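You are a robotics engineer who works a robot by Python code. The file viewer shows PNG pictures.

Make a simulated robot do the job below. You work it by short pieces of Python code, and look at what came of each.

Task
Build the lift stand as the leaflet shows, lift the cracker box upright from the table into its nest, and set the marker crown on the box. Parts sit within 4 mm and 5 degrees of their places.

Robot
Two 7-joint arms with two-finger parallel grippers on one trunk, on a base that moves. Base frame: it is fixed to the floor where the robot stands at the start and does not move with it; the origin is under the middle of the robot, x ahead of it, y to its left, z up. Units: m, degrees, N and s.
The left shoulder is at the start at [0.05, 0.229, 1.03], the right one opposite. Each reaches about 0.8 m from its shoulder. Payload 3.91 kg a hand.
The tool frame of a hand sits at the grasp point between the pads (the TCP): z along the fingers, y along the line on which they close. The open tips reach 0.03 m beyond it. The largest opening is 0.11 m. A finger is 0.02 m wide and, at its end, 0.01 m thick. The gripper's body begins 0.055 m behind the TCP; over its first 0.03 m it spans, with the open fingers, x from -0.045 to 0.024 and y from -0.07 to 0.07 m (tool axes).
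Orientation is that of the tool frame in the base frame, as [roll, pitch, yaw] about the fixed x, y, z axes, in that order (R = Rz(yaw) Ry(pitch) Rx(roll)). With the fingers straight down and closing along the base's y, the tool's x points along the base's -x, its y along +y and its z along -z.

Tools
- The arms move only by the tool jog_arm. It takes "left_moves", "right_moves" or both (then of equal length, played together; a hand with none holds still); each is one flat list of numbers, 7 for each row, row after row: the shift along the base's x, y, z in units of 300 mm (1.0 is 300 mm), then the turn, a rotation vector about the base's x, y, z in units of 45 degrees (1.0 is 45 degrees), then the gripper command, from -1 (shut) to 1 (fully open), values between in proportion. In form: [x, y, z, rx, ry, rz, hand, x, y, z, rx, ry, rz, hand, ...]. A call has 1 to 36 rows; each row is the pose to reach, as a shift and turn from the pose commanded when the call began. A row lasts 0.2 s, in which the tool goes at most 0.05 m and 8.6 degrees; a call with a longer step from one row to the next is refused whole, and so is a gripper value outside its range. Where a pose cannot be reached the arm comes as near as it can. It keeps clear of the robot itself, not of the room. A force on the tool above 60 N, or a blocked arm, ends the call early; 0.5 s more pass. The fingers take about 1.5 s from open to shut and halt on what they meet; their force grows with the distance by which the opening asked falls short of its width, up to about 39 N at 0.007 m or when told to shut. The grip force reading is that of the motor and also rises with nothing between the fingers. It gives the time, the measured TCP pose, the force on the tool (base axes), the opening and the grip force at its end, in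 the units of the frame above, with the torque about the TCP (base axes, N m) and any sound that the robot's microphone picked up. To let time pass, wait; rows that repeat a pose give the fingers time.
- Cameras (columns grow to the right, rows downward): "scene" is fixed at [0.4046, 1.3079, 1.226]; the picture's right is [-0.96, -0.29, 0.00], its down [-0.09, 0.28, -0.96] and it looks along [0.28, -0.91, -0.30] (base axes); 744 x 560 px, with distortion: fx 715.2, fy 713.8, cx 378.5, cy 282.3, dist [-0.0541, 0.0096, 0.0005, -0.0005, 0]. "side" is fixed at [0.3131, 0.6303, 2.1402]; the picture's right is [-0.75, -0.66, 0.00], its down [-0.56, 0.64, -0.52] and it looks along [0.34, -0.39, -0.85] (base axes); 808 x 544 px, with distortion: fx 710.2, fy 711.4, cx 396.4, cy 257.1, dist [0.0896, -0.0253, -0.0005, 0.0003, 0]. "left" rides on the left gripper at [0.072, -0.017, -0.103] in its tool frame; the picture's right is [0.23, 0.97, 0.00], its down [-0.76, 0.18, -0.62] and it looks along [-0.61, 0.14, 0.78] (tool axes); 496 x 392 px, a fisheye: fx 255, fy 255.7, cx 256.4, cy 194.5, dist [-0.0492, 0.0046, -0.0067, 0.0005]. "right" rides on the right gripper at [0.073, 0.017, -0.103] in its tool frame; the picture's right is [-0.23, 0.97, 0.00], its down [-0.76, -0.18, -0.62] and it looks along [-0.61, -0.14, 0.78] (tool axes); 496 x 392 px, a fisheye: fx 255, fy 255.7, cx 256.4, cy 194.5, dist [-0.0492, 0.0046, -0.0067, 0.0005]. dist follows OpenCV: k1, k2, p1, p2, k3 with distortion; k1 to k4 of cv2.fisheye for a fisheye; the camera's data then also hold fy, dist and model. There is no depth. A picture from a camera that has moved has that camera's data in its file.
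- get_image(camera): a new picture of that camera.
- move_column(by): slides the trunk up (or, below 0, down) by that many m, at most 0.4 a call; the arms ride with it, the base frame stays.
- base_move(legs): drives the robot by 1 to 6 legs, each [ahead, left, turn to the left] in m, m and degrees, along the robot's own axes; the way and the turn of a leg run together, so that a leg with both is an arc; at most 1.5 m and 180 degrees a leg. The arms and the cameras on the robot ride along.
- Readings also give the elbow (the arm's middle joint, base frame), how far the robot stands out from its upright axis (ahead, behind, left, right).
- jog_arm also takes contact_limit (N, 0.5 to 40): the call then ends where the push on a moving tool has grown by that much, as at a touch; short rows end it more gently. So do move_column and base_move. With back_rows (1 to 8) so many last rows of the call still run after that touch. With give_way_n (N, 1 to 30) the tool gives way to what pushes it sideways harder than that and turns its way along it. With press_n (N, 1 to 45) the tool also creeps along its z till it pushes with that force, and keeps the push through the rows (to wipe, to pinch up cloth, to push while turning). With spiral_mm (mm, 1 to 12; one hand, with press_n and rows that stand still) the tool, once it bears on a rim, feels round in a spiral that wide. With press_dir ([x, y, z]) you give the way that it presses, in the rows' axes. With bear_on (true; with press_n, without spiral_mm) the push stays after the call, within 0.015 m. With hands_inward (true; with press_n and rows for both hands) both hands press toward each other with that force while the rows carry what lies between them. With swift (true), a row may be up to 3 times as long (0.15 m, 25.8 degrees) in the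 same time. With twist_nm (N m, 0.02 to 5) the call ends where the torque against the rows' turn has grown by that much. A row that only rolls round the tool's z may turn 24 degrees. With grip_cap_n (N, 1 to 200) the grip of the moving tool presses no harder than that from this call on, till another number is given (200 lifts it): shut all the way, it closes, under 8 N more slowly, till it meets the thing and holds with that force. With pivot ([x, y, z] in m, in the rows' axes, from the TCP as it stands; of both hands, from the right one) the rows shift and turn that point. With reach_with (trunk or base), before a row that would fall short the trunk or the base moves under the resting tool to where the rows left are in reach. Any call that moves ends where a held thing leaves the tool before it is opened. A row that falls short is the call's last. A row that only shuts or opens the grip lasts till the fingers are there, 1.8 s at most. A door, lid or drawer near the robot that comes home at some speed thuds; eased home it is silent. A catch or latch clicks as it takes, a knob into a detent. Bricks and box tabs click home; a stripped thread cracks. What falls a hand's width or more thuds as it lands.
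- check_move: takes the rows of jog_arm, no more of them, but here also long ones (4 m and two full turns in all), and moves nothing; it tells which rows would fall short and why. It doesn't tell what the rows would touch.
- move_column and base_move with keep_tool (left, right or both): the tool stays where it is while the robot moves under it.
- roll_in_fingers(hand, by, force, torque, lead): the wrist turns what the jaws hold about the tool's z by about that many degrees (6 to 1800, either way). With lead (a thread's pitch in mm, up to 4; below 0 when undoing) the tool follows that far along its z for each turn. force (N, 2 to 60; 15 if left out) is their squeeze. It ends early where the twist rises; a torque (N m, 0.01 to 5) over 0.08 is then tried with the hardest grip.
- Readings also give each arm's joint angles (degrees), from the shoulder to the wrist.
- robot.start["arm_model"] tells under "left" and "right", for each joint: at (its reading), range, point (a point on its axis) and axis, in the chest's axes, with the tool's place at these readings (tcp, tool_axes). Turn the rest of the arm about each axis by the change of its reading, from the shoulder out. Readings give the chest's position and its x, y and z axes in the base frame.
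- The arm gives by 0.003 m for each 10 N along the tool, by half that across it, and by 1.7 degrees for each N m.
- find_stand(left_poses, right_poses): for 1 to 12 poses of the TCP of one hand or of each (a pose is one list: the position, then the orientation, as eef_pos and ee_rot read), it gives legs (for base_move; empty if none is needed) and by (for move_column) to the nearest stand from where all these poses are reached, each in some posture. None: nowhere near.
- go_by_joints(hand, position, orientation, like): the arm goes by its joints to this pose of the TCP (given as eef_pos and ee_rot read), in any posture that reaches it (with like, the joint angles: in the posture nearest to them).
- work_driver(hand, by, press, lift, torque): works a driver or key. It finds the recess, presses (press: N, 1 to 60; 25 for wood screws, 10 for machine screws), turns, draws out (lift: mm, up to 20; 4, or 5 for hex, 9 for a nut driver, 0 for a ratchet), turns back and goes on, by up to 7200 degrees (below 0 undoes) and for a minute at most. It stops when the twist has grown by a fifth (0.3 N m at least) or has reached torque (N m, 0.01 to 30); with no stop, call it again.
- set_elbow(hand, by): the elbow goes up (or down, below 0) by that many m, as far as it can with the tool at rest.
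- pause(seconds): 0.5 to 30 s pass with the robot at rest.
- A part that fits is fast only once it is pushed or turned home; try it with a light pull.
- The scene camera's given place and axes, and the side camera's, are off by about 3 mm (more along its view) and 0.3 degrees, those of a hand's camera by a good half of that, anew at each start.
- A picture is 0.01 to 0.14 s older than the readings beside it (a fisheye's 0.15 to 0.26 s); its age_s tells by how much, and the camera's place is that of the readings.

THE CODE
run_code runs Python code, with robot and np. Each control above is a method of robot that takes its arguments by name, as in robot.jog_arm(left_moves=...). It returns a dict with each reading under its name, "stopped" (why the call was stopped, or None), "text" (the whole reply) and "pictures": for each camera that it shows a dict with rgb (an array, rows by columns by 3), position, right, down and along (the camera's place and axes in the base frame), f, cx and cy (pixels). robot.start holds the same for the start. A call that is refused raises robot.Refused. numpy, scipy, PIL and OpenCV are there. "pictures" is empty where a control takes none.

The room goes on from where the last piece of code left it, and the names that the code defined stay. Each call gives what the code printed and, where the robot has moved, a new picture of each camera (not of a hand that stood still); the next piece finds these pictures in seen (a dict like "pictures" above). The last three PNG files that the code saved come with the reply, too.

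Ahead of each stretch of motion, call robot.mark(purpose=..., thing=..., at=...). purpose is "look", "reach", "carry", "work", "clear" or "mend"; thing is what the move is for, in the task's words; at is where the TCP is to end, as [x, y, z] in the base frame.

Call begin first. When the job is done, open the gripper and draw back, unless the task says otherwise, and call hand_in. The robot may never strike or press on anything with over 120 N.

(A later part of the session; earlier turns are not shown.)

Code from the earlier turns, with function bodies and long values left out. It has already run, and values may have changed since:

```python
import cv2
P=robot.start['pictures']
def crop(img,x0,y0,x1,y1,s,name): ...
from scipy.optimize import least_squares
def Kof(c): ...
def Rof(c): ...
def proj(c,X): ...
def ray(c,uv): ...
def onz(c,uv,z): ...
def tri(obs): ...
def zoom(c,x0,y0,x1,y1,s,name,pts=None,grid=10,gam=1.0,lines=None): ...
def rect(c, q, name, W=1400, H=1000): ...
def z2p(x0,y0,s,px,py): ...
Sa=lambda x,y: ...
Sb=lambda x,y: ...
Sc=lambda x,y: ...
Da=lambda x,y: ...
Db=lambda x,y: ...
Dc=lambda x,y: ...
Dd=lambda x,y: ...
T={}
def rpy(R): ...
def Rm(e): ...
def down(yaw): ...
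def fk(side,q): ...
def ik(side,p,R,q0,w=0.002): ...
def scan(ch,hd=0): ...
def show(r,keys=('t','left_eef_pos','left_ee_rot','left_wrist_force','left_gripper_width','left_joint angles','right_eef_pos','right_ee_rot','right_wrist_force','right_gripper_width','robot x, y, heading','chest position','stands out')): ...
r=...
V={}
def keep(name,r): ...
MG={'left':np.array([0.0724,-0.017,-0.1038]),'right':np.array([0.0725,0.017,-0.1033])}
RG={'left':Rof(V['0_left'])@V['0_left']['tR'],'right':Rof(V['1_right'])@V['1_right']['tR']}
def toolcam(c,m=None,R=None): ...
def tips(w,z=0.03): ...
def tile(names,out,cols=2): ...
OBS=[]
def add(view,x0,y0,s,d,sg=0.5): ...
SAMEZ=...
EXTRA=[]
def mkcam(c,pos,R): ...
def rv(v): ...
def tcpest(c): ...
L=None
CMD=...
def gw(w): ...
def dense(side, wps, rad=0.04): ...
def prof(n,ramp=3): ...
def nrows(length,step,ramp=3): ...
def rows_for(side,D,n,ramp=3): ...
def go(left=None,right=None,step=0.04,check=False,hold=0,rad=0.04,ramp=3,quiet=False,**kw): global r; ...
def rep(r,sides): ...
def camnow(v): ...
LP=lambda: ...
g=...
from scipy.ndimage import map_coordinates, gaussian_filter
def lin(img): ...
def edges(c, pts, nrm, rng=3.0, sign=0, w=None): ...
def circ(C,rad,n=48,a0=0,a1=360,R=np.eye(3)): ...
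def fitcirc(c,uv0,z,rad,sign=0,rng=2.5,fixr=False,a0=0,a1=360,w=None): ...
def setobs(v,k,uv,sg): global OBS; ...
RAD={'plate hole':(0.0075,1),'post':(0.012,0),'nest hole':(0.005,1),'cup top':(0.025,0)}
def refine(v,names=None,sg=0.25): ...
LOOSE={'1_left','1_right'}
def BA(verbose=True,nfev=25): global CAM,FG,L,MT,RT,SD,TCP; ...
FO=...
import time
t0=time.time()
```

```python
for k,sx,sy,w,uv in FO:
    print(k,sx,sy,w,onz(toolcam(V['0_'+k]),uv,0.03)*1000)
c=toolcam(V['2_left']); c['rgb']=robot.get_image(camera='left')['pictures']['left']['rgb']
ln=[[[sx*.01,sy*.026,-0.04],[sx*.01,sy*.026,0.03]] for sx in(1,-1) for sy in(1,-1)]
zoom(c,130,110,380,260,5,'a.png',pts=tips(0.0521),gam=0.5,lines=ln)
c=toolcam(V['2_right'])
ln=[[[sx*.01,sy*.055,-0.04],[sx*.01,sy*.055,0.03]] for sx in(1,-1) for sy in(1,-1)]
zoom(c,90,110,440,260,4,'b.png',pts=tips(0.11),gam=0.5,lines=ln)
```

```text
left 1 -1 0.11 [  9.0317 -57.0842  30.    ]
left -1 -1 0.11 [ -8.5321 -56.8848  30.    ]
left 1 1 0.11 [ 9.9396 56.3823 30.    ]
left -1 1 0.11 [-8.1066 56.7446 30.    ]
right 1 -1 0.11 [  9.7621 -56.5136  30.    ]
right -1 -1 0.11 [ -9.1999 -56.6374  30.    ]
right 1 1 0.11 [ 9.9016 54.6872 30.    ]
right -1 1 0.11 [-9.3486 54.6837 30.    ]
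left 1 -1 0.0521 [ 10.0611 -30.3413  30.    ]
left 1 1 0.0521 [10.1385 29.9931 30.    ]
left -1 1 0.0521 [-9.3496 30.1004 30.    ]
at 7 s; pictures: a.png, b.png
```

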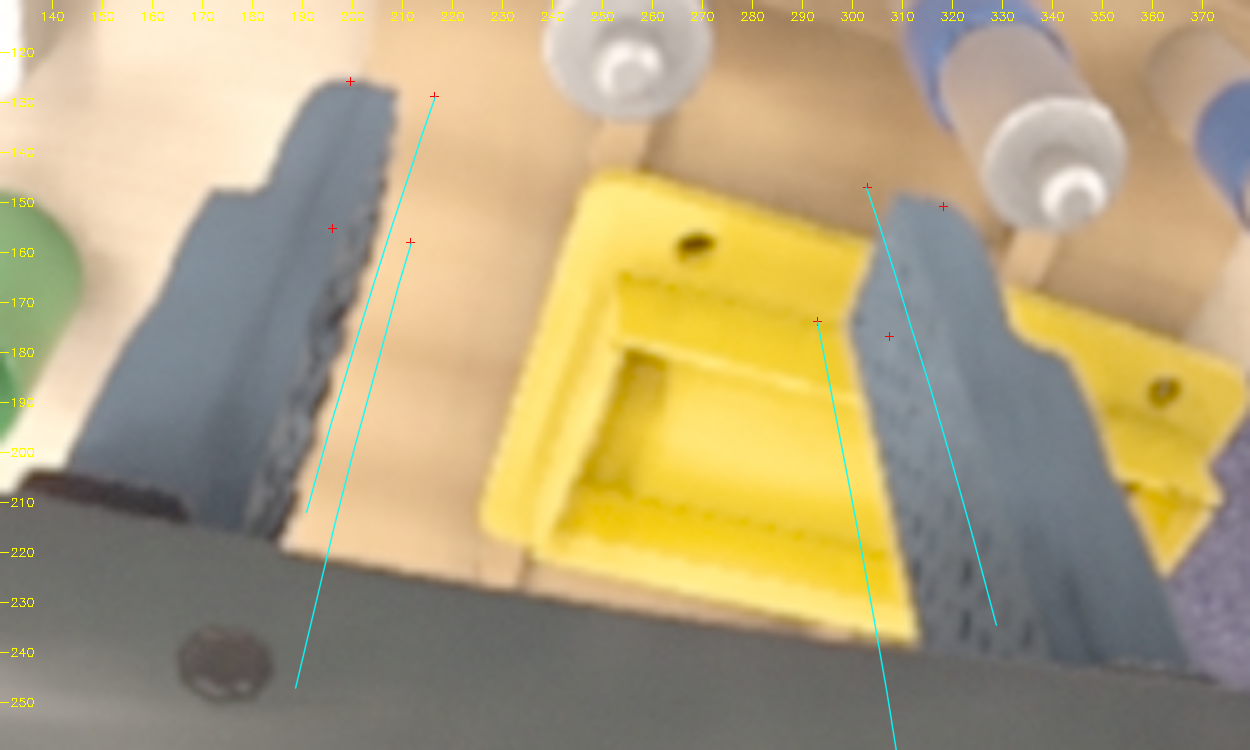

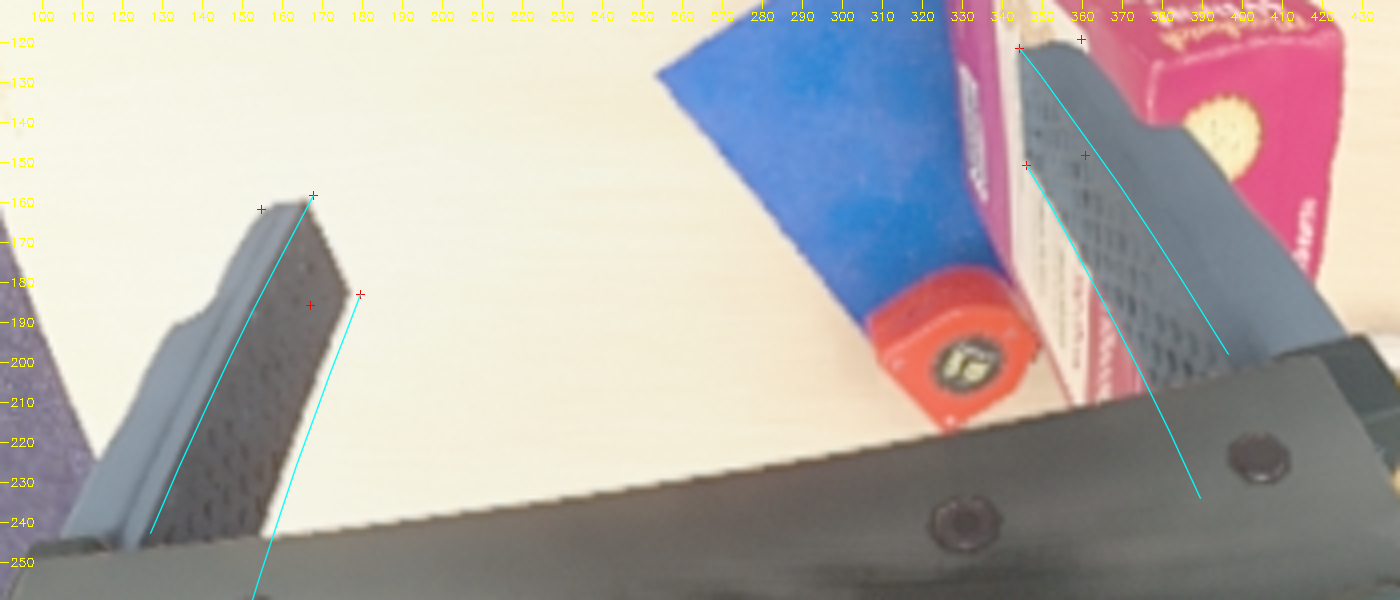

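```python
def fingres(mt,rt,fg):
    out=[]
    groups={}
    for f in FO: groups.setdefault((f[0],f[3]),[]).append(f)
    for (k,w),F in groups.items():
        X=np.atleast_2d(onz(mkcam(P[k],mt[k],rt[k]),[f[4] for f in F],0.03+fg[2])); sx=np.array([f[1] for f in F]); sy=np.array([f[2] for f in F])
        h=0.5*(X[sy>0,1].mean()-X[sy<0,1].mean())
        out+= [(X[:,0]-sx*(0.01+fg[0]))/0.0006,(X[:,1]-sy*h)/0.0004]
    return np.concatenate(out)
def BA(verbose=True,nfev=25):
    global CAM,L,MT,RT,TCP,FG,SD
    lm=sorted({o[1] for o in OBS}); hv=sorted({o[0] for o in OBS if V[o[0]]['kind'] in('left','right')})
    kinds=['scene','side','left','right']
    L0=dict(T); L0.update(L or {})
    x0=np.r_[np.zeros(24+3+6*len(hv)),np.concatenate([L0[k] for k in lm])*1000]
    est={v:tcpest(V[v]) for v in hv}
    byv={}
    for o in OBS: byv.setdefault(o[0],[]).append(o)
    UV={v:np.array([o[2] for o in os_]) for v,os_ in byv.items()}; SG={v:np.array([o[3] for o in os_])[:,None] for v,os_ in byv.items()}
    def unpack(x):
        cam={};mt={};rt={};tc={}
        for i,k in enumerate(kinds):
            e=x[6*i:6*i+6]/1000
            if i<2: cam[k]=mkcam(P[k],P[k]['position']+e[:3],Rof(P[k])@rv(e[3:]).T)
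            else: mt[k]=MG[k]+e[:3]; rt[k]=RG[k]@rv(e[3:]).T
        for j,v in enumerate(hv):
            e=x[27+6*j:33+6*j]/1000; p,R=est[v]; p=p+e[:3]; R=rv(e[3:])@R; k=V[v]['kind']
            tc[v]=(p,R); cam[v]=mkcam(V[v],p+R@mt[k],rt[k]@R.T)
        Lm=dict(zip(lm,x[27+6*len(hv):].reshape(-1,3)/1000))
        return cam,mt,rt,tc,Lm,x[24:27]/1000
    def res(x,detail=False):
        cam,mt,rt,tc,Lm,fg=unpack(x); out=[]; det=[]
        for v,os_ in byv.items():
            c=cam[v] if v in cam else cam[V[v]['kind']]
            X=[(tc[v][0]+tc[v][1]@Lm[o[1]]) if o[1].startswith('@') else Lm[o[1]] for o in os_]
            e=proj(c,X)-UV[v]
            out.append((e/SG[v]).ravel())
            if detail: det+=[(v,o[1],ee,o[3]) for o,ee in zip(os_,e)]
        out.append(fingres(mt,rt,fg))
        if detail: return det
        out+= [x[0:3]/3,x[3:6]/4.,x[6:9]/3,x[9:12]/4.,x[12:15]/1.6,x[15:18]/2.3,x[18:21]/1.6,x[21:24]/2.3,x[24:27]/np.array([.7,.7,.7])]
        for j,v in enumerate(hv):
            m=10 if v in LOOSE else 1; out+=[x[27+6*j:30+6*j]/0.6/m,x[30+6*j:33+6*j]/1.0/m]
        for ks,sg in SAMEZ:
            z=np.array([Lm[k][2] for k in ks if k in Lm]); out.append((z-z.mean())/sg)
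        for f in EXTRA: out.append(np.atleast_1d(f(Lm,tc,cam)))
        return np.concatenate(out)
    s=least_squares(res,x0,loss='soft_l1',f_scale=2.0,max_nfev=nfev,ftol=1e-4)
    CAM,MT,RT,TCP,L,FG=unpack(s.x)
    cov=np.linalg.pinv(s.jac.T@s.jac); sd=np.sqrt(np.diag(cov))
    if verbose:
        for i,k in enumerate(kinds): print(k,s.x[6*i:6*i+6].round(1),'sd',sd[6*i:6*i+6].round(1))
        print('finger',s.x[24:27].round(2),'cost',round(s.cost,1))
        for j,v in enumerate(hv): print(v,s.x[27+6*j:33+6*j].round(1))
        for v,k,e,sg in res(s.x,True):
            if np.abs(e).max()>2*sg: print('  big',v,k,e.round(1))
    SD=dict(zip(lm,sd[27+6*len(hv):].reshape(-1,3)))
OBS=[o for o in OBS if o[1]!='table NL']
BA()
def pl(*pre):
    for k in L:
        if k.startswith(pre): print(k,L[k],SD[k].round(1))
pl('post','plate','nest h','table N','cloth'); print(TCP['2_left'][0],rpy(TCP['2_left'][1]))
c=camnow('0_scene')
for nm,uv in dict(pin_top=Sb(427,386),band_top=Sb(425,622),band_bot=Sb(425,755),bottom=Sb(423,930)).items():
    d=ray(c,uv)[0]; t=(L['post1 sh'][:2]-c['position'][:2])@d[:2]/(d[:2]@d[:2]); print(nm,c['position']+t*d)
```

```text
scene [ 2.8 -2.6 -0.9  0.3  3.6  1.2] sd [1.9 2.3 2.  1.3 2.1 1.5]
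side [-2.   0.6  1.9 -0.7  1.6  1.1] sd [2.4 2.3 2.4 1.6 1.8 1.5]
left [-0.7  0.2  0.4 -0.7  0.1  1.1] sd [0.7 0.4 1.1 1.6 1.9 1.6]
right [ 0.2  0.9 -0.4 -1.6 -2.1  1.6] sd [0.8 0.5 1.2 2.  2.2 1.8]
finger [-0.58  0.    0.05] cost 25.6
1_left [-5.8 -0.4  0.1 -1.8 -2.7 -3.3]
1_right [-5.5 -1.9  3.1 -2.6 -0.1 -2. ]
2_left [-0.2  0.  -0.3  0.1  0.1 -0. ]
2_right [ 0.3  0.1  0.3  0.4 -0.3 -0.4]
  big 2_left nest hole nr [0.1 0.7]
cloth FL [ 0.9234 -0.0857  0.7382] [1.6 1.5 2. ]
cloth NL [ 0.7567 -0.2086  0.7383] [1.3 1.2 1.9]
nest hole nl [0.7809 0.4264 0.7626] [1.  0.9 1.4]
nest hole nr [0.7701 0.2859 0.7624] [1.  0.7 1.4]
plate hole far-left [0.7452 0.0707 0.7584] [0.9 0.7 1.4]
plate hole far-right [ 0.7513 -0.0692  0.7584] [1.  0.8 1.4]
plate hole near [ 0.6524 -0.003   0.7584] [0.9 0.8 1.4]
post1 sh [0.6905 0.3898 0.8554] [0.9 0.8 1.3]
post2 sh [0.6881 0.32   0.8554] [0.9 0.7 1.3]
post3 sh [0.6861 0.25   0.8554] [0.9 0.6 1.3]
table NR [ 0.5998 -0.72    0.7378] [2.2 3.8 2.3]
[0.6901 0.252  0.9266] [np.float64(179.93), np.float64(0.13), np.float64(-179.96)]
pin_top [0.6902 0.3897 0.8663]
band_top [0.6904 0.3898 0.8206]
band_bot [0.6903 0.3898 0.7943]
bottom [0.6906 0.3899 0.7591]
at 7 s; pictures: none, as the robot has not moved
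```

```python
def go(left=None,right=None,step=0.04,check=False,hold=0,rad=0.04,ramp=3,quiet=False,grip=None,pregrip=None,**kw):
    global r
    D={s:dense(s,w,rad) for s,w in(('left',left),('right',right)) if w}
    n=max(nrows(d[3][-1],step,ramp) for d in D.values()); args={}; ends={}
    for s,d in D.items():
        rw,Pp,Rs=rows_for(s,d,n,ramp); rw=np.r_[rw,np.repeat(rw[-1:],hold,0)]
        if grip is not None: rw=np.r_[rw,[np.r_[rw[-1,:6],grip]]]
        if pregrip is not None: rw=np.r_[[np.r_[np.zeros(6),pregrip]],rw]
        args[s+'_moves']=[float(x) for x in rw.ravel()]; ends[s]=[Pp[-1],Rs[-1].as_matrix(),float(rw[-1,6])]
    if check:
        print(n,'rows;',robot.check_move(**args)['text']); return
    r=robot.jog_arm(**args,**kw)
    for s in D:
        if r['stopped'] is None: CMD[s]=ends[s]
        else: CMD[s]=[np.array(r[s+'_eef_pos']),Rm(r[s+'_ee_rot']),ends[s][2]]
    if not quiet: rep(r,D.keys())
    return r
fl=lambda p:[round(float(x),4) for x in p]
CMD['left'][0]=TCP['2_left'][0].copy()
CMD['right'][0]=TCP['2_right'][0].copy()
p3=L['post3 sh'].copy(); g3=np.r_[p3[:2],0.826]
robot.mark(purpose='reach',thing='first post of the lift stand',at=fl(g3))
go(left=[(np.r_[p3[:2],0.895],down(180),None),(g3,down(180),None)],step=0.028,ramp=2,grip=-1)
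```

```text
t 9.2 stopped: None chest [0.3844, 0.0797, 1.13]
  left [0.6838, 0.2494, 0.8248] [179.8, 0.2, -179.9] cmd [0.6861 0.25   0.826 ] F [-0.3, 0.0, 0.8] M [-0.03, -0.03, -0.01] w 0.027 38.5 q [54.8, 51.8, -78.7, 132.5, 62.8, -92.0, 78.3] elb [0.6083, 0.5437, 1.013]
  > left joints allow a turn about the tool's z of: [260.0, -110.0]
at 9 s; pictures: scene, left, side
```

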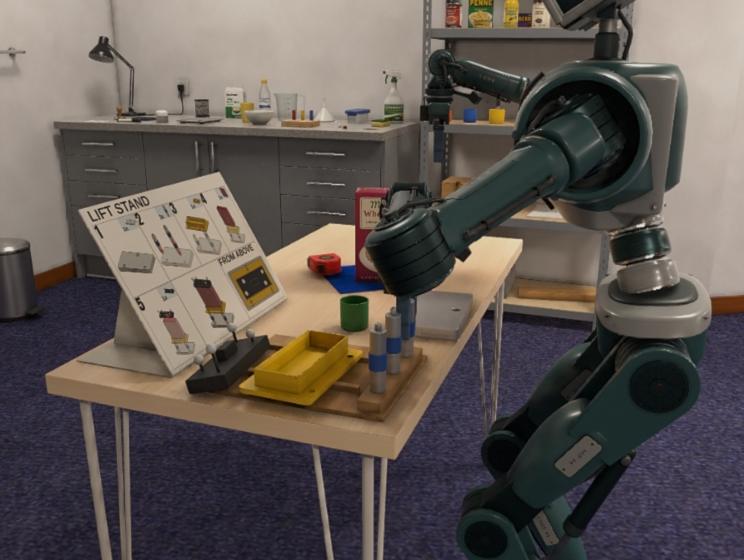

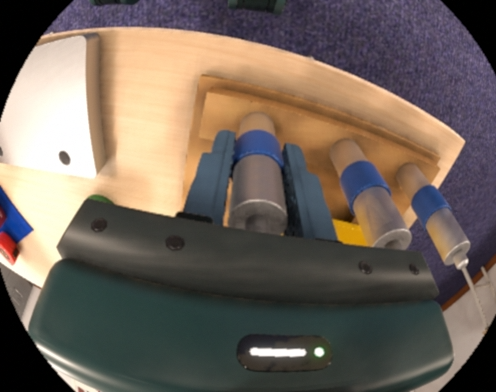

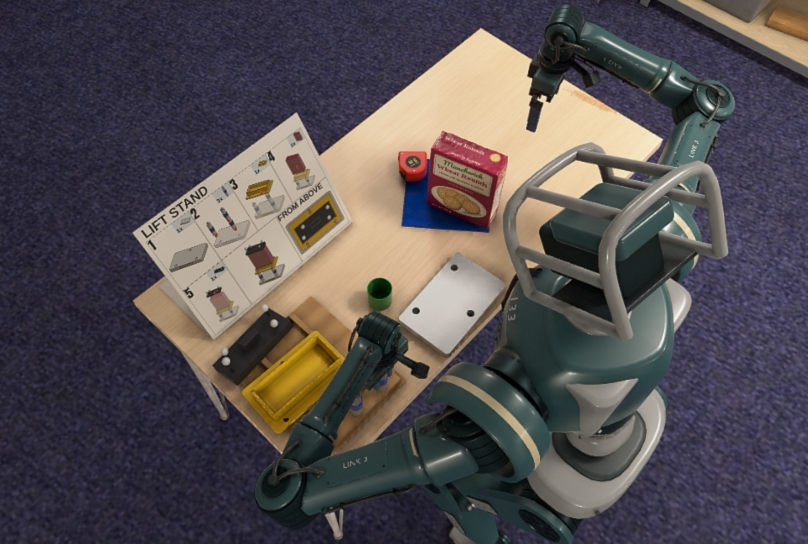

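```python
keep('3',r)
hA=L['plate hole far-right'].copy()
w=[(g3+[0,0,0.06],None,None),(np.r_[hA[:2],0.886],down(170),None),(np.r_[hA[:2],0.857],down(170),None)]
robot.mark(purpose='carry',thing='first post, into the base plate',at=fl(w[-1][0]))
go(left=w,step=0.036,rad=0.025)
keep('4',r) if False else None
```

```text
t 12.7 stopped: None chest [0.3845, 0.0796, 1.1305]
  left [0.7513, -0.0687, 0.8564] [-179.9, 0.2, 170.0] cmd [ 0.7513 -0.0692  0.857 ] F [0.4, 0.6, -1.3] M [-0.02, -0.02, -0.04] w 0.027 38.6 q [70.4, -10.9, -85.0, 77.9, 69.1, -94.0, 77.3] elb [0.7212, 0.2284, 1.0305]
  > left joints allow a turn about the tool's z of: [250.0, -100.0]
at 13 s; pictures: scene, left, side
```

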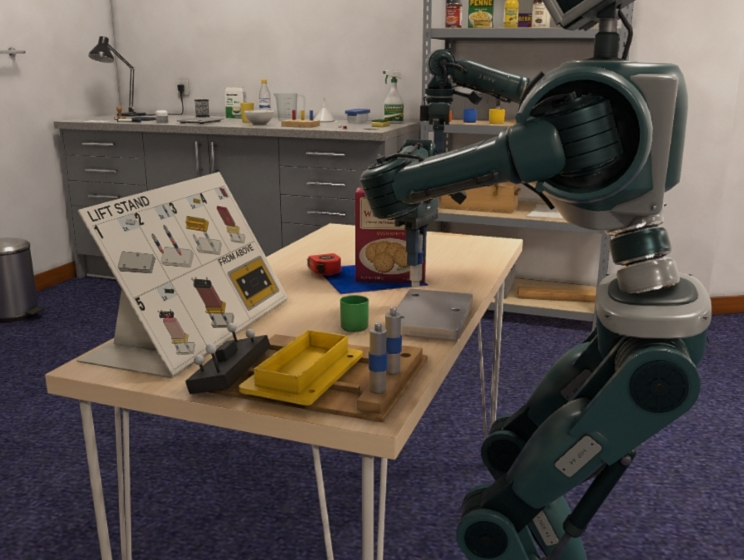

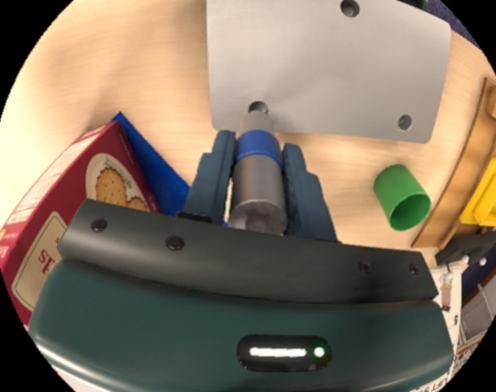

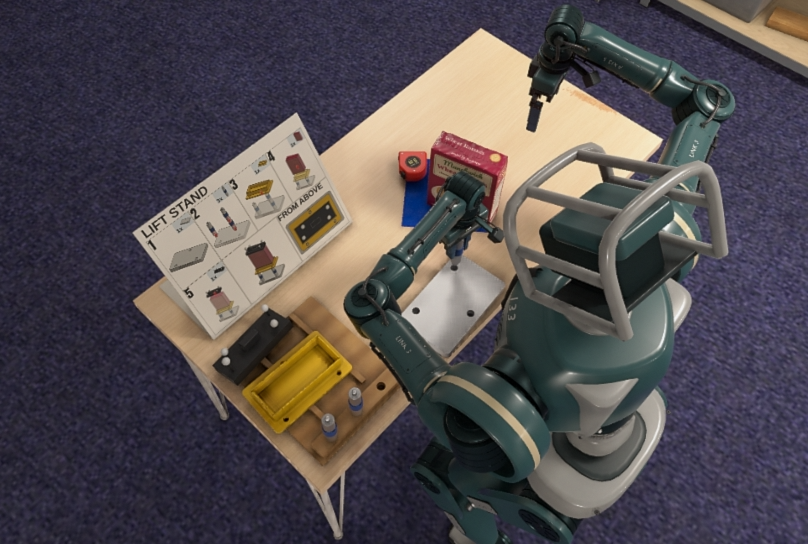

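```python
keep('4',r)
c=camnow('4_left')
for k,uv in {'plate hole near':(349.5,8),'plate hole far-left':(404.5,122)}.items():
    uv,C,rd,sd=fitcirc(c,proj(c,L[k])[0],L[k][2],0.0083,1); print(k,uv,C,rd,sd,L[k]); setobs('4_left',k,uv,0.25)
p,R=tcpest(V['4_left']); print(p,rpy(R))
def postlines(p,R,off=(0,0),zs=((-0.0294,0.012),(0.0054,0.0135),(0.0317,0.0135),(0.0669,0.012))):
    return [circ(p+R@np.array([off[0],off[1],z]),rd,37,0,370,R) for z,rd in zs]
zoom(c,210,85,310,240,8,'a.png',lines=postlines(p,R)+[circ(L['plate hole far-right'],0.0083,37,0,370)])
zoom(c,210,85,310,240,8,'b.png',gam=0.8)
tile(['a.png','b.png'],'t.png')
cs=camnow('4_scene'); cd=camnow('4_side')
zoom(cs,390,235,445,305,14,'a.png',pts=[L['plate hole far-right'],p+R@[0,0,0.0669]]); zoom(cd,430,215,485,285,14,'b.png',pts=[L['plate hole far-right'],p+R@[0,0,0.0669]])
tile(['a.png','b.png'],'u.png')
```

```text
plate hole near [349.6803   7.5549] [ 0.6508 -0.0028  0.7584] 0.008472392275194501 0.16842911720486212 [ 0.6524 -0.003   0.7584]
plate hole far-left [404.5549 121.955 ] [0.743  0.0712 0.7584] 0.008247576244230432 0.11000364240223647 [0.7452 0.0707 0.7584]
[ 0.7516 -0.0691  0.8563] [np.float64(-179.87), np.float64(0.2), np.float64(169.98)]
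at 13 s; pictures: t.png, u.png
```

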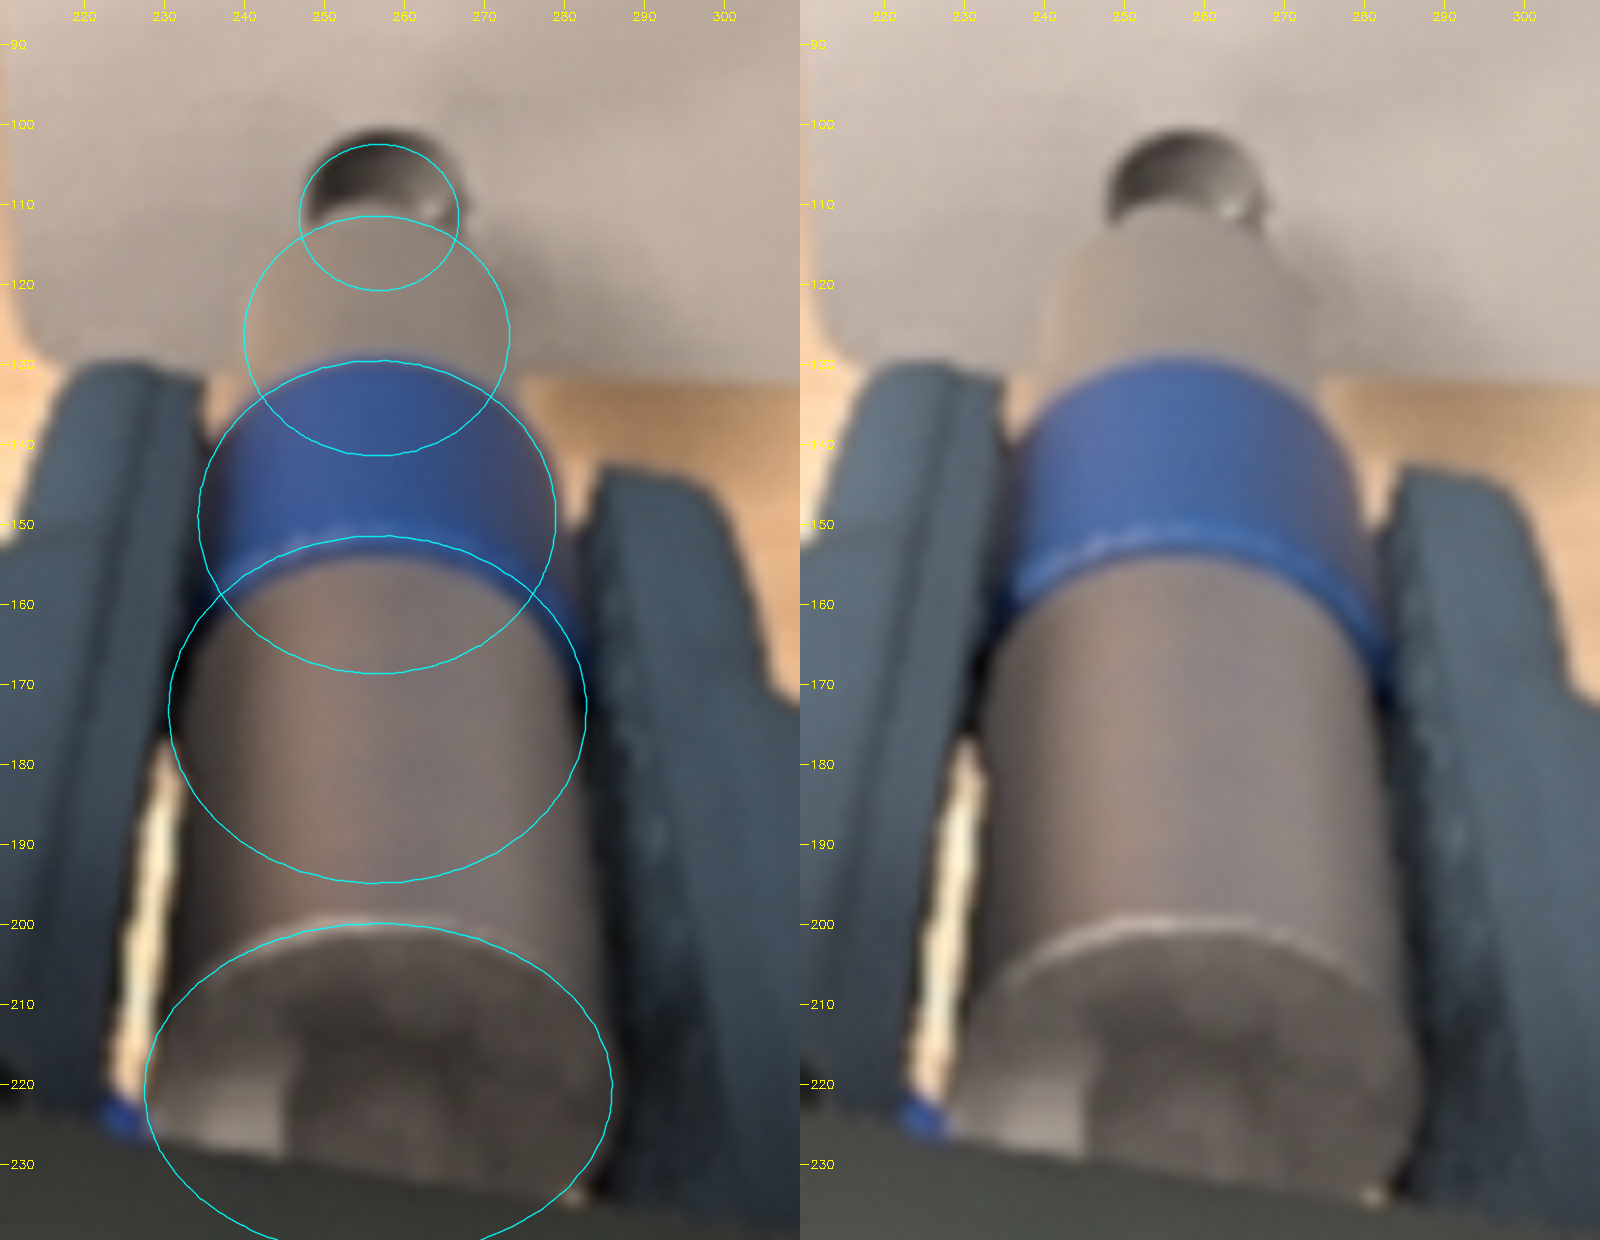

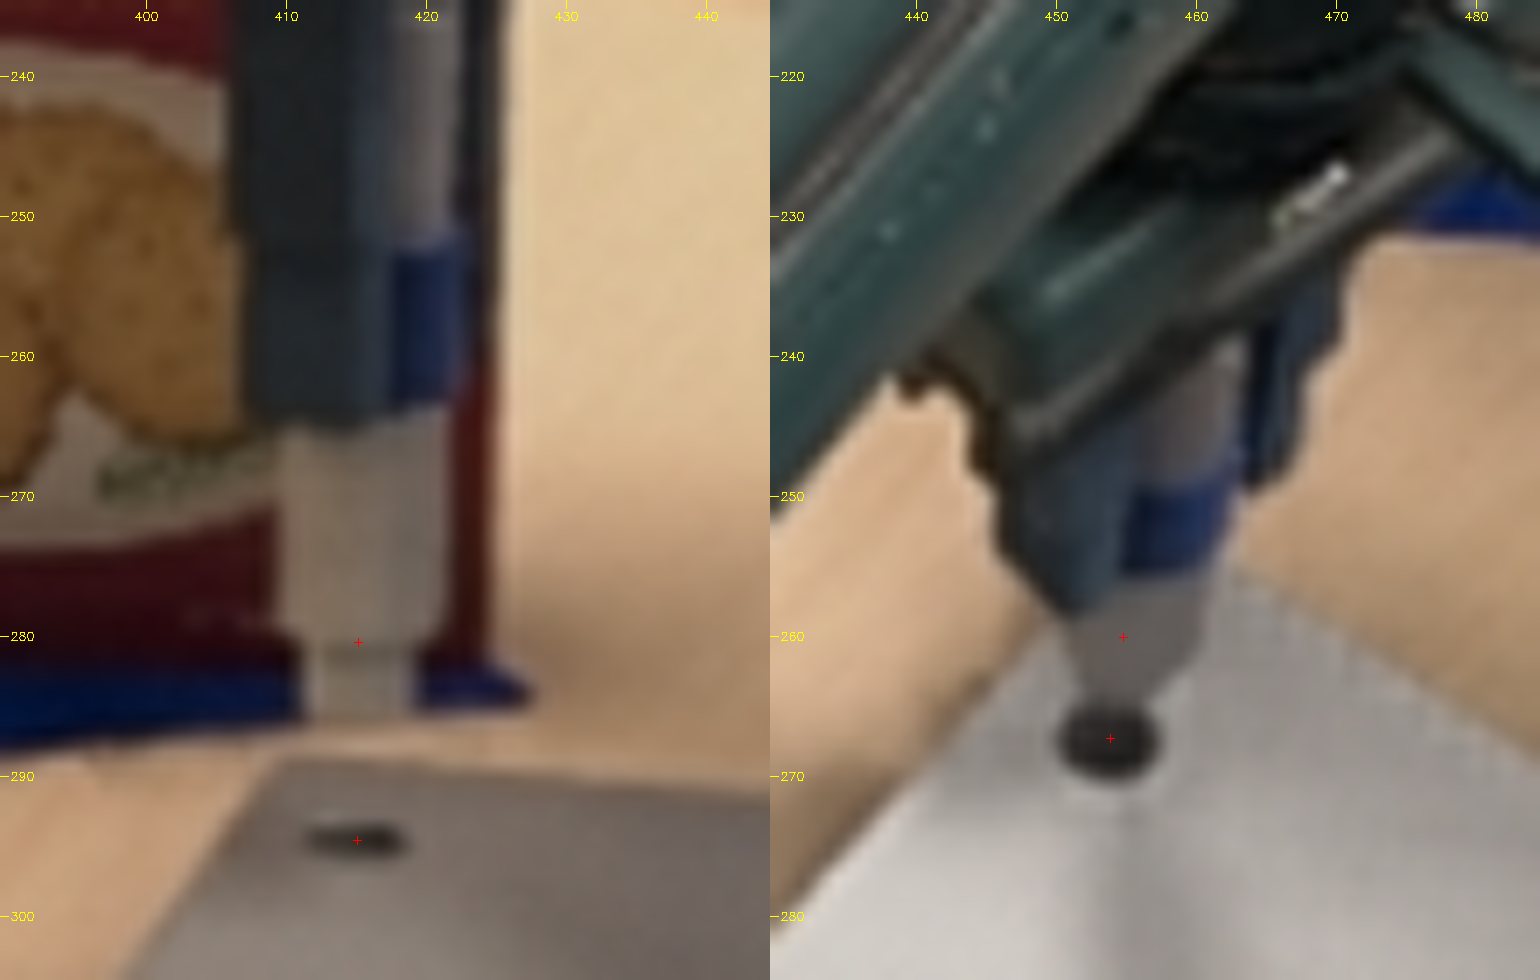

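```python
def tcam(v):
    c=V[v]; k=c['kind']; return mkcam(c,MT[k],RT[k])
def arcfit(c,C,rad,a0,a1,sign=0,w=None,rng=2.5,fixr=True):
    return fitcirc(c,proj(c,C)[0],C[2],rad,sign,rng,fixr,a0,a1,w)
def postintool(v,zg):
    c=tcam(v); out={}
    for nm,z,rd,a,sg,w in(('top',zg-0.8554,0.012,60,0,None),('bandtop_in',zg-0.8206,0.012,60,1,(-1,0,1)),('bandbot',zg-0.7943,0.0135,70,1,(1,0,-1)),('bot',zg-0.759,0.012,70,0,None)):
        uv,C,rd2,sd=arcfit(c,np.array([0,0,z]),rd,-a-13,a-13,sg,w); out[nm]=C; print(v,nm,(C*1000).round(2),round(sd,2))
    return out
o3=postintool('3_left',0.8255); o4=postintool('4_left',0.8255)
c=camnow('4_left')
uv,C,rd,sd=arcfit(c,L['plate hole far-right'],0.0083,90,270,1); print(uv,C,rd,sd); setobs('4_left','plate hole far-right',uv,0.35)
c3=camnow('3_left'); uv,C,rd,sd=fitcirc(c3,[64.5,157.5],L['plate hole far-left'][2],0.0083,1); print(uv,C,rd,sd); setobs('3_left','plate hole far-left',uv,0.25)
BA(); pl('post','plate')
p,R=TCP['4_left']; print(p,rpy(R)); print('hole in tool',R.T@(L['plate hole far-right']-p)*1000)
p,R=TCP['3_left']; print(p,rpy(R)); print('post in tool',R.T@(L['post3 sh']-p)*1000, R.T@(L['post3 sh']-[0,0,.096]-p)*1000)
o4=postintool('4_left',0.8255)
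```

```text
3_left top [ -0.06  -0.15 -29.9 ] 0.44
3_left bandtop_in [0.86 1.   4.9 ] 0.62
3_left bandbot [ 0.7  -0.13 31.2 ] 0.15
3_left bot [-0.39 -1.57 66.5 ] 0.64
4_left top [  0.1   -0.12 -29.9 ] 0.55
4_left bandtop_in [ 0.92 -0.85  4.9 ] 0.42
4_left bandbot [ 0.88  0.04 31.2 ] 0.3
4_left bot [ 1.09 -0.06 66.5 ] 0.49
[257.819  109.6841] [ 0.7494 -0.0685  0.7584] 0.0083 0.10666844901677117
[ 64.0426 157.5691] [0.743  0.071  0.7584] 0.00826051218211556 0.08818072627872778
scene [ 2.6 -2.9 -1.1  0.4  4.4  1. ] sd [1.9 2.3 2.  1.3 2.1 1.5]
side [-1.7  0.4  1.5 -0.5  2.4  0.9] sd [2.4 2.3 2.3 1.6 1.8 1.5]
left [-0.9  0.3  0.7 -0.6  0.6  1.3] sd [0.7 0.3 1.1 1.5 1.9 1.4]
right [ 0.3  0.9 -0.7 -1.4 -1.2  0.8] sd [0.8 0.5 1.2 1.9 2.  1.7]
finger [-0.59 -0.    0.04] cost 29.0
1_left [-6.6 -0.5 -0.  -1.4 -2.2 -3.6]
1_right [-6.2 -1.5  2.5 -3.  -0.  -3.1]
2_left [-1.2  0.1 -0.5  0.2  0.4 -0.1]
2_right [ 0.   0.1  0.1  0.3 -0.2 -0.2]
3_left [ 0.5  0.2  0.2 -0.1 -0.1  0.3]
4_left [ 0.5 -0.3  0.1 -0.1 -0.1 -0.2]
  big 2_left nest hole nr [0.1 0.6]
plate hole far-left [0.7439 0.071  0.7581] [0.8 0.5 1.2]
plate hole far-right [ 0.7502 -0.0688  0.7581] [0.9 0.5 1.3]
plate hole near [ 0.6514 -0.0029  0.7581] [0.8 0.5 1.3]
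post1 sh [0.6896 0.3899 0.855 ] [0.9 0.7 1.2]
post2 sh [0.6872 0.3201 0.855 ] [0.8 0.6 1.2]
post3 sh [0.6852 0.2501 0.855 ] [0.8 0.5 1.2]
[ 0.7521 -0.0694  0.8564] [np.float64(-179.87), np.float64(0.2), np.float64(169.97)]
hole in tool [ 2.3052  0.4796 98.2922]
[0.6855 0.2495 0.8249] [np.float64(179.77), np.float64(0.17), np.float64(-179.84)]
post in tool [  0.2101   0.6535 -30.1264] [ 0.4931  0.2605 65.8724]
4_left top [  0.08  -0.13 -29.9 ] 0.56
4_left bandtop_in [ 0.84 -0.84  4.9 ] 0.42
4_left bandbot [ 0.79  0.05 31.2 ] 0.3
4_left bot [ 1.   -0.06 66.5 ] 0.49
at 13 s; pictures: none, as the robot has not moved
```

```python
def avgimg(k,n=6):
    A=[robot.get_image(camera=k)['pictures'][k] for _ in range(n)]
    c=dict(A[0]); c['rgb']=np.mean([a['rgb'].astype(np.float32) for a in A],0); return c
sc=avgimg('scene'); cs=dict(CAM['scene']); cs['rgb']=sc['rgb']
im=lin(sc['rgb'])
np.set_printoptions(precision=2)
for row in (272,275,278,282,283,284): print(row,(im[row,406:425,0]*100).round(0).astype(int),(im[row,406:425,1]*100).round(0).astype(int))
for row in (292,293,294,295,296): print(row,(im[row,406:425,1]*100).round(0).astype(int))
np.set_printoptions(precision=4)
p,R=TCP['4_left']
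for z in(0.045,0.055,0.065,0.072): print(z,proj(cs,p+R@[0.0008,0,z]))
print(proj(cs,L['plate hole far-right']))
print(fitcirc(cs,proj(cs,L['plate hole far-right'])[0],L['plate hole far-right'][2],0.0083,1,1.0,True))
```

```text
272 [ 8  6  5  8 19 24 24 23 22 22 21 20 18 18 18 18  7  5 10] [ 3  1  1  3 12 17 17 17 17 17 17 16 15 14 14 12  3  1  3]
275 [ 4  4  4  8 19 24 23 23 22 22 22 21 19 18 19 15  6  4  8] [ 1  1  1  3 12 17 17 17 17 17 17 17 15 15 14 10  2  1  3]
278 [ 4  5  5 10 21 26 25 25 24 24 24 22 20 20 19 13  5  3  7] [ 1  1  1  5 14 19 19 18 18 19 19 17 16 16 15  8  1  1  2]
282 [ 1  1  1  1  1  7 22 20 17 17 17 16 16  8  2  1  2  2  4] [ 0  0  0  0  0  4 17 15 13 13 13 13 13  6  1  0  0  0  2]
283 [ 0  0  1  1  1  8 24 23 22 21 21 20 19  9  2  1  1  1  1] [ 0  0  1  1  1  5 19 18 17 17 17 16 16  7  1  1  1  1  1]
284 [ 0  0  0  0  1  7 24 24 23 22 22 20 20  9  2  1  1  2  1] [ 1  1  1  1  1  6 20 19 18 18 18 16 16  8  2  1  1  1  1]
292 [32 21 14 14 15 16 16 17 17 17 17 17 17 17 17 17 16 17 17]
293 [22 14 13 14 14 15 17 19 17 16 15 15 16 18 18 18 17 17 17]
294 [15 12 13 14 14 13  8  6  6  5  3  4  9 17 19 18 18 18 18]
295 [12 12 13 14 14 12  8  6  5  4  3  3  7 14 18 19 18 18 18]
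296 [14 14 14 15 15 16 16 15 13 12 12 12 15 18 19 19 18 18 18]
0.045 [[415.0145 269.9009]]
0.055 [[414.9108 274.5342]]
0.065 [[414.8074 279.1488]]
0.072 [[414.7351 282.368 ]]
[[415.0276 294.5508]]
(array([414.9278, 294.6801]), array([ 0.7502, -0.0679,  0.7581]), 0.0083, np.float64(0.1323545049316931))
at 13 s; pictures: none, as the robot has not moved
```

```python
p0=CMD['left'][0].copy(); d=np.array([-0.0007,0.0009,0])
robot.mark(purpose='carry',thing='first post, into the base plate',at=fl(p0+d+[0,0,-0.033]))
go(left=[(p0+d+[0,0,-0.008],None,None),(p0+d+[0,0,-0.036],None,None)],step=0.004,ramp=1,rad=0.004,contact_limit=7)
```

```text
t 15.1 stopped: None chest [0.3837, 0.0797, 1.1298]
  left [0.7512, -0.067, 0.8222] [180.0, 0.3, 170.0] cmd [ 0.7506 -0.0683  0.821 ] F [2.1, 0.8, 3.8] M [0.1, -0.04, -0.02] w 0.027 39.0 q [67.3, -10.8, -87.5, 75.9, 66.4, -90.9, 76.1] elb [0.7126, 0.2295, 1.0162]
  > left joints allow a turn about the tool's z of: [250.0, -110.0]
at 15 s; pictures: scene, left, side
```

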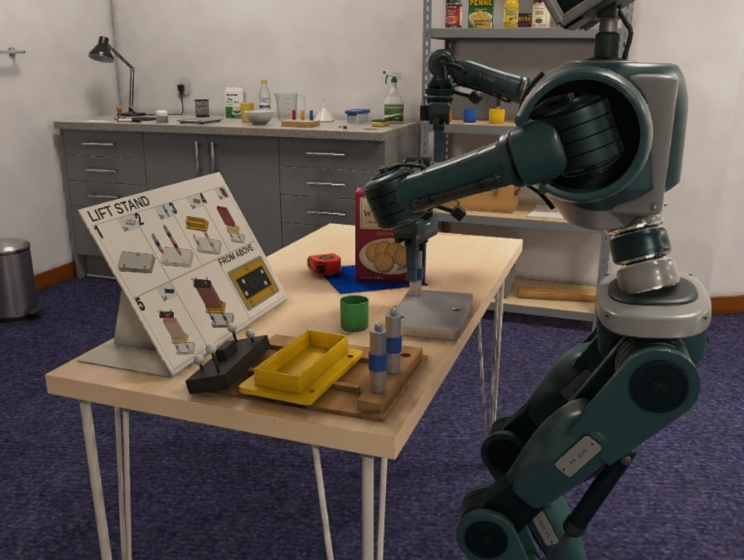

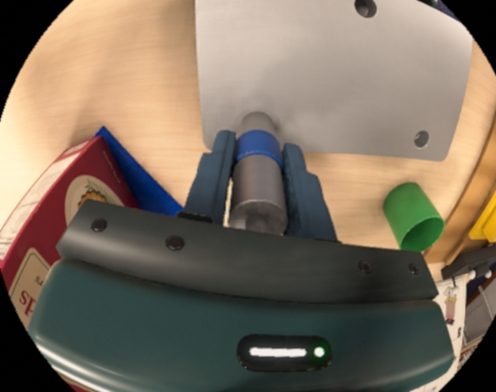

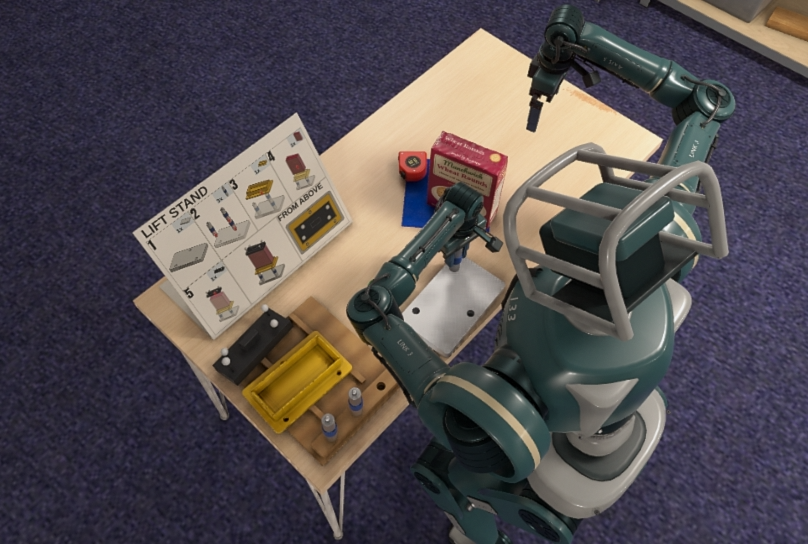

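```python
keep('5',r)
c=camnow('5_left')
for k in('plate hole near','plate hole far-left'):
    uv,C,rd,sd=fitcirc(c,proj(c,L[k])[0],L[k][2],0.0083,1,fixr=True); print(k,uv,C,rd,sd,L[k]); setobs('5_left',k,uv,0.3)
print(tcpest(V['5_left'])[0]); o5=postintool('5_left',0.8255)
cs=camnow('5_scene'); cd=camnow('5_side'); h=L['plate hole far-right']
zoom(cs,390,245,445,315,14,'a.png',pts=[h],lines=[circ(h,0.012,37,0,370)]); zoom(cd,430,215,485,285,14,'b.png',pts=[h],lines=[circ(h,0.012,37,0,370)])
tile(['a.png','b.png'],'u.png')
```

```text
plate hole near [365.3999   6.5925] [ 0.6517 -0.0017  0.7581] 0.0083 0.2486687344728727 [ 0.6514 -0.0029  0.7581]
plate hole far-left [421.3078 138.5876] [0.7443 0.0727 0.7581] 0.0083 0.1789075783325117 [0.7439 0.071  0.7581]
[ 0.7518 -0.0677  0.8228]
5_left top [  0.11  -0.08 -29.9 ] 0.53
5_left bandtop_in [ 0.87 -0.77  4.9 ] 0.48
5_left bandbot [ 0.7  -0.12 31.2 ] 0.24
5_left bot [ 0.66 -0.07 66.5 ] 0.13
at 15 s; pictures: u.png
```

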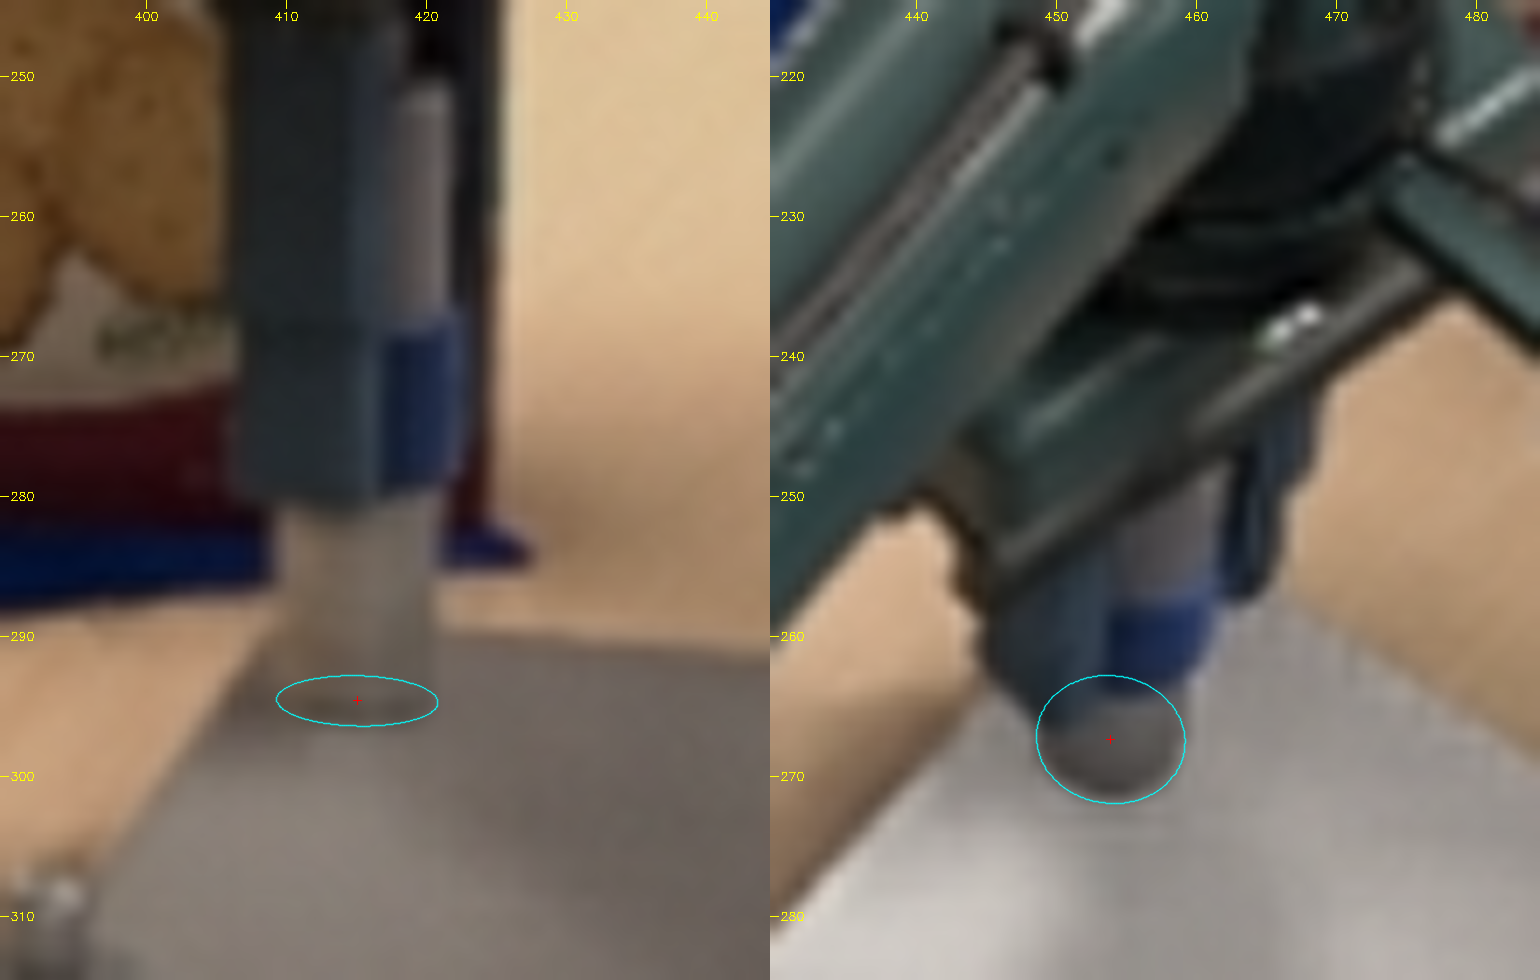

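```python
p0=CMD['left'][0].copy()
robot.mark(purpose='clear',thing='first post',at=fl(np.r_[p0[:2],0.91]))
go(left=[(p0+[0,0,0.0012],None,gw(0.05))],pregrip=gw(0.05),check=True)
def release(side,wd):
    global r
    r=robot.jog_arm(**{side+'_moves':[0,0,0,0,0,0,gw(wd)]}); CMD[side][2]=gw(wd); print('released',r[side+'_gripper_width'],r[side+'_wrist_force'],r['stopped'])
p2=L['post2 sh']; g2=np.r_[p2[:2]+[0.0002,0.0004],0.826]
release('left',0.05)
robot.mark(purpose='reach',thing='second post of the lift stand',at=fl(g2))
go(left=[(np.r_[p0[:2],0.925],None,None),(np.r_[g2[:2],0.925],down(180),None),(g2,down(180),None)],step=0.038,rad=0.035,grip=-1)
```

```text
1 rows; every row is in reach
released 0.0499 [0.7, -0.3, 0.3] None
t 21.2 stopped: None chest [0.3838, 0.0797, 1.1296]
  left [0.6889, 0.3193, 0.8253] [-179.9, 0.2, 179.9] cmd [0.6874 0.3205 0.826 ] F [-0.1, 0.4, -0.6] M [0.02, 0.01, 0.0] w 0.0271 39.1 q [60.1, 67.3, -83.9, 133.4, 66.7, -82.2, 67.1] elb [0.5559, 0.5864, 1.0641]
  > left joints allow a turn about the tool's z of: [240.0, -110.0]
at 21 s; pictures: scene, left, side
```

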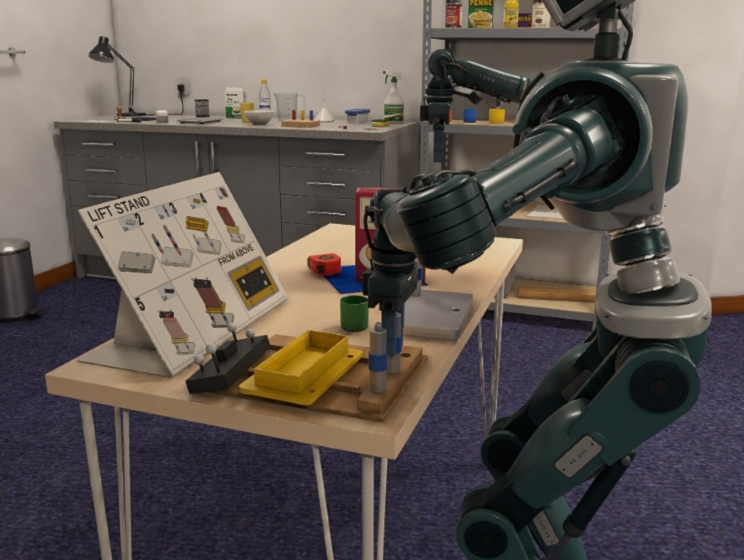

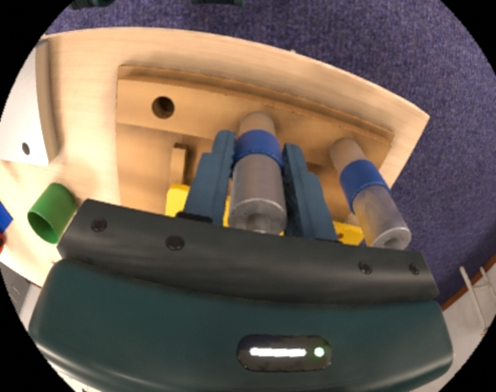

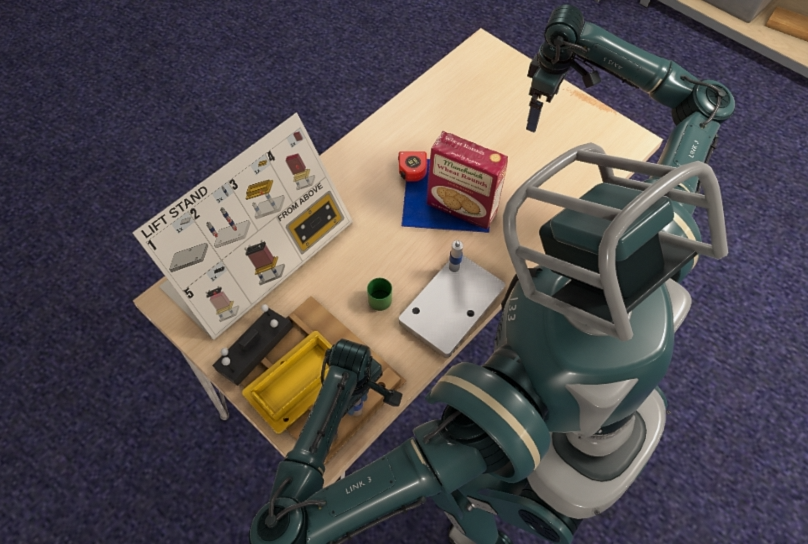

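```python
keep('6',r); o6=postintool('6_left',0.8255)
hC=L['plate hole far-left'].copy()
w=[(g2+[0,0,0.055],None,None),(np.r_[hC[:2]+[0.0004,0.0004],0.881],down(170),None),(np.r_[hC[:2]+[0.0004,0.0004],0.857],down(170),None)]
robot.mark(purpose='carry',thing='second post, into the base plate',at=fl(w[-1][0]))
go(left=w,step=0.036,rad=0.025)
```

```text
6_left top [  0.27  -0.11 -29.9 ] 0.45
6_left bandtop_in [ 0.26 -0.15  4.9 ] 0.43
6_left bandbot [ 0.75 -0.14 31.2 ] 0.1
6_left bot [ 0.01 -1.19 66.5 ] 0.7
t 24.2 stopped: None chest [0.3847, 0.0798, 1.1317]
  left [0.7444, 0.0701, 0.8554] [-179.8, -0.1, 169.9] cmd [0.7443 0.0714 0.857 ] F [0.0, 0.9, -0.6] M [0.02, 0.01, -0.02] w 0.0271 39.4 q [69.9, 15.3, -85.0, 105.8, 71.3, -94.7, 78.9] elb [0.7226, 0.3706, 1.0258]
  > left joints allow a turn about the tool's z of: [250.0, -100.0]
at 24 s; pictures: scene, left, side
```

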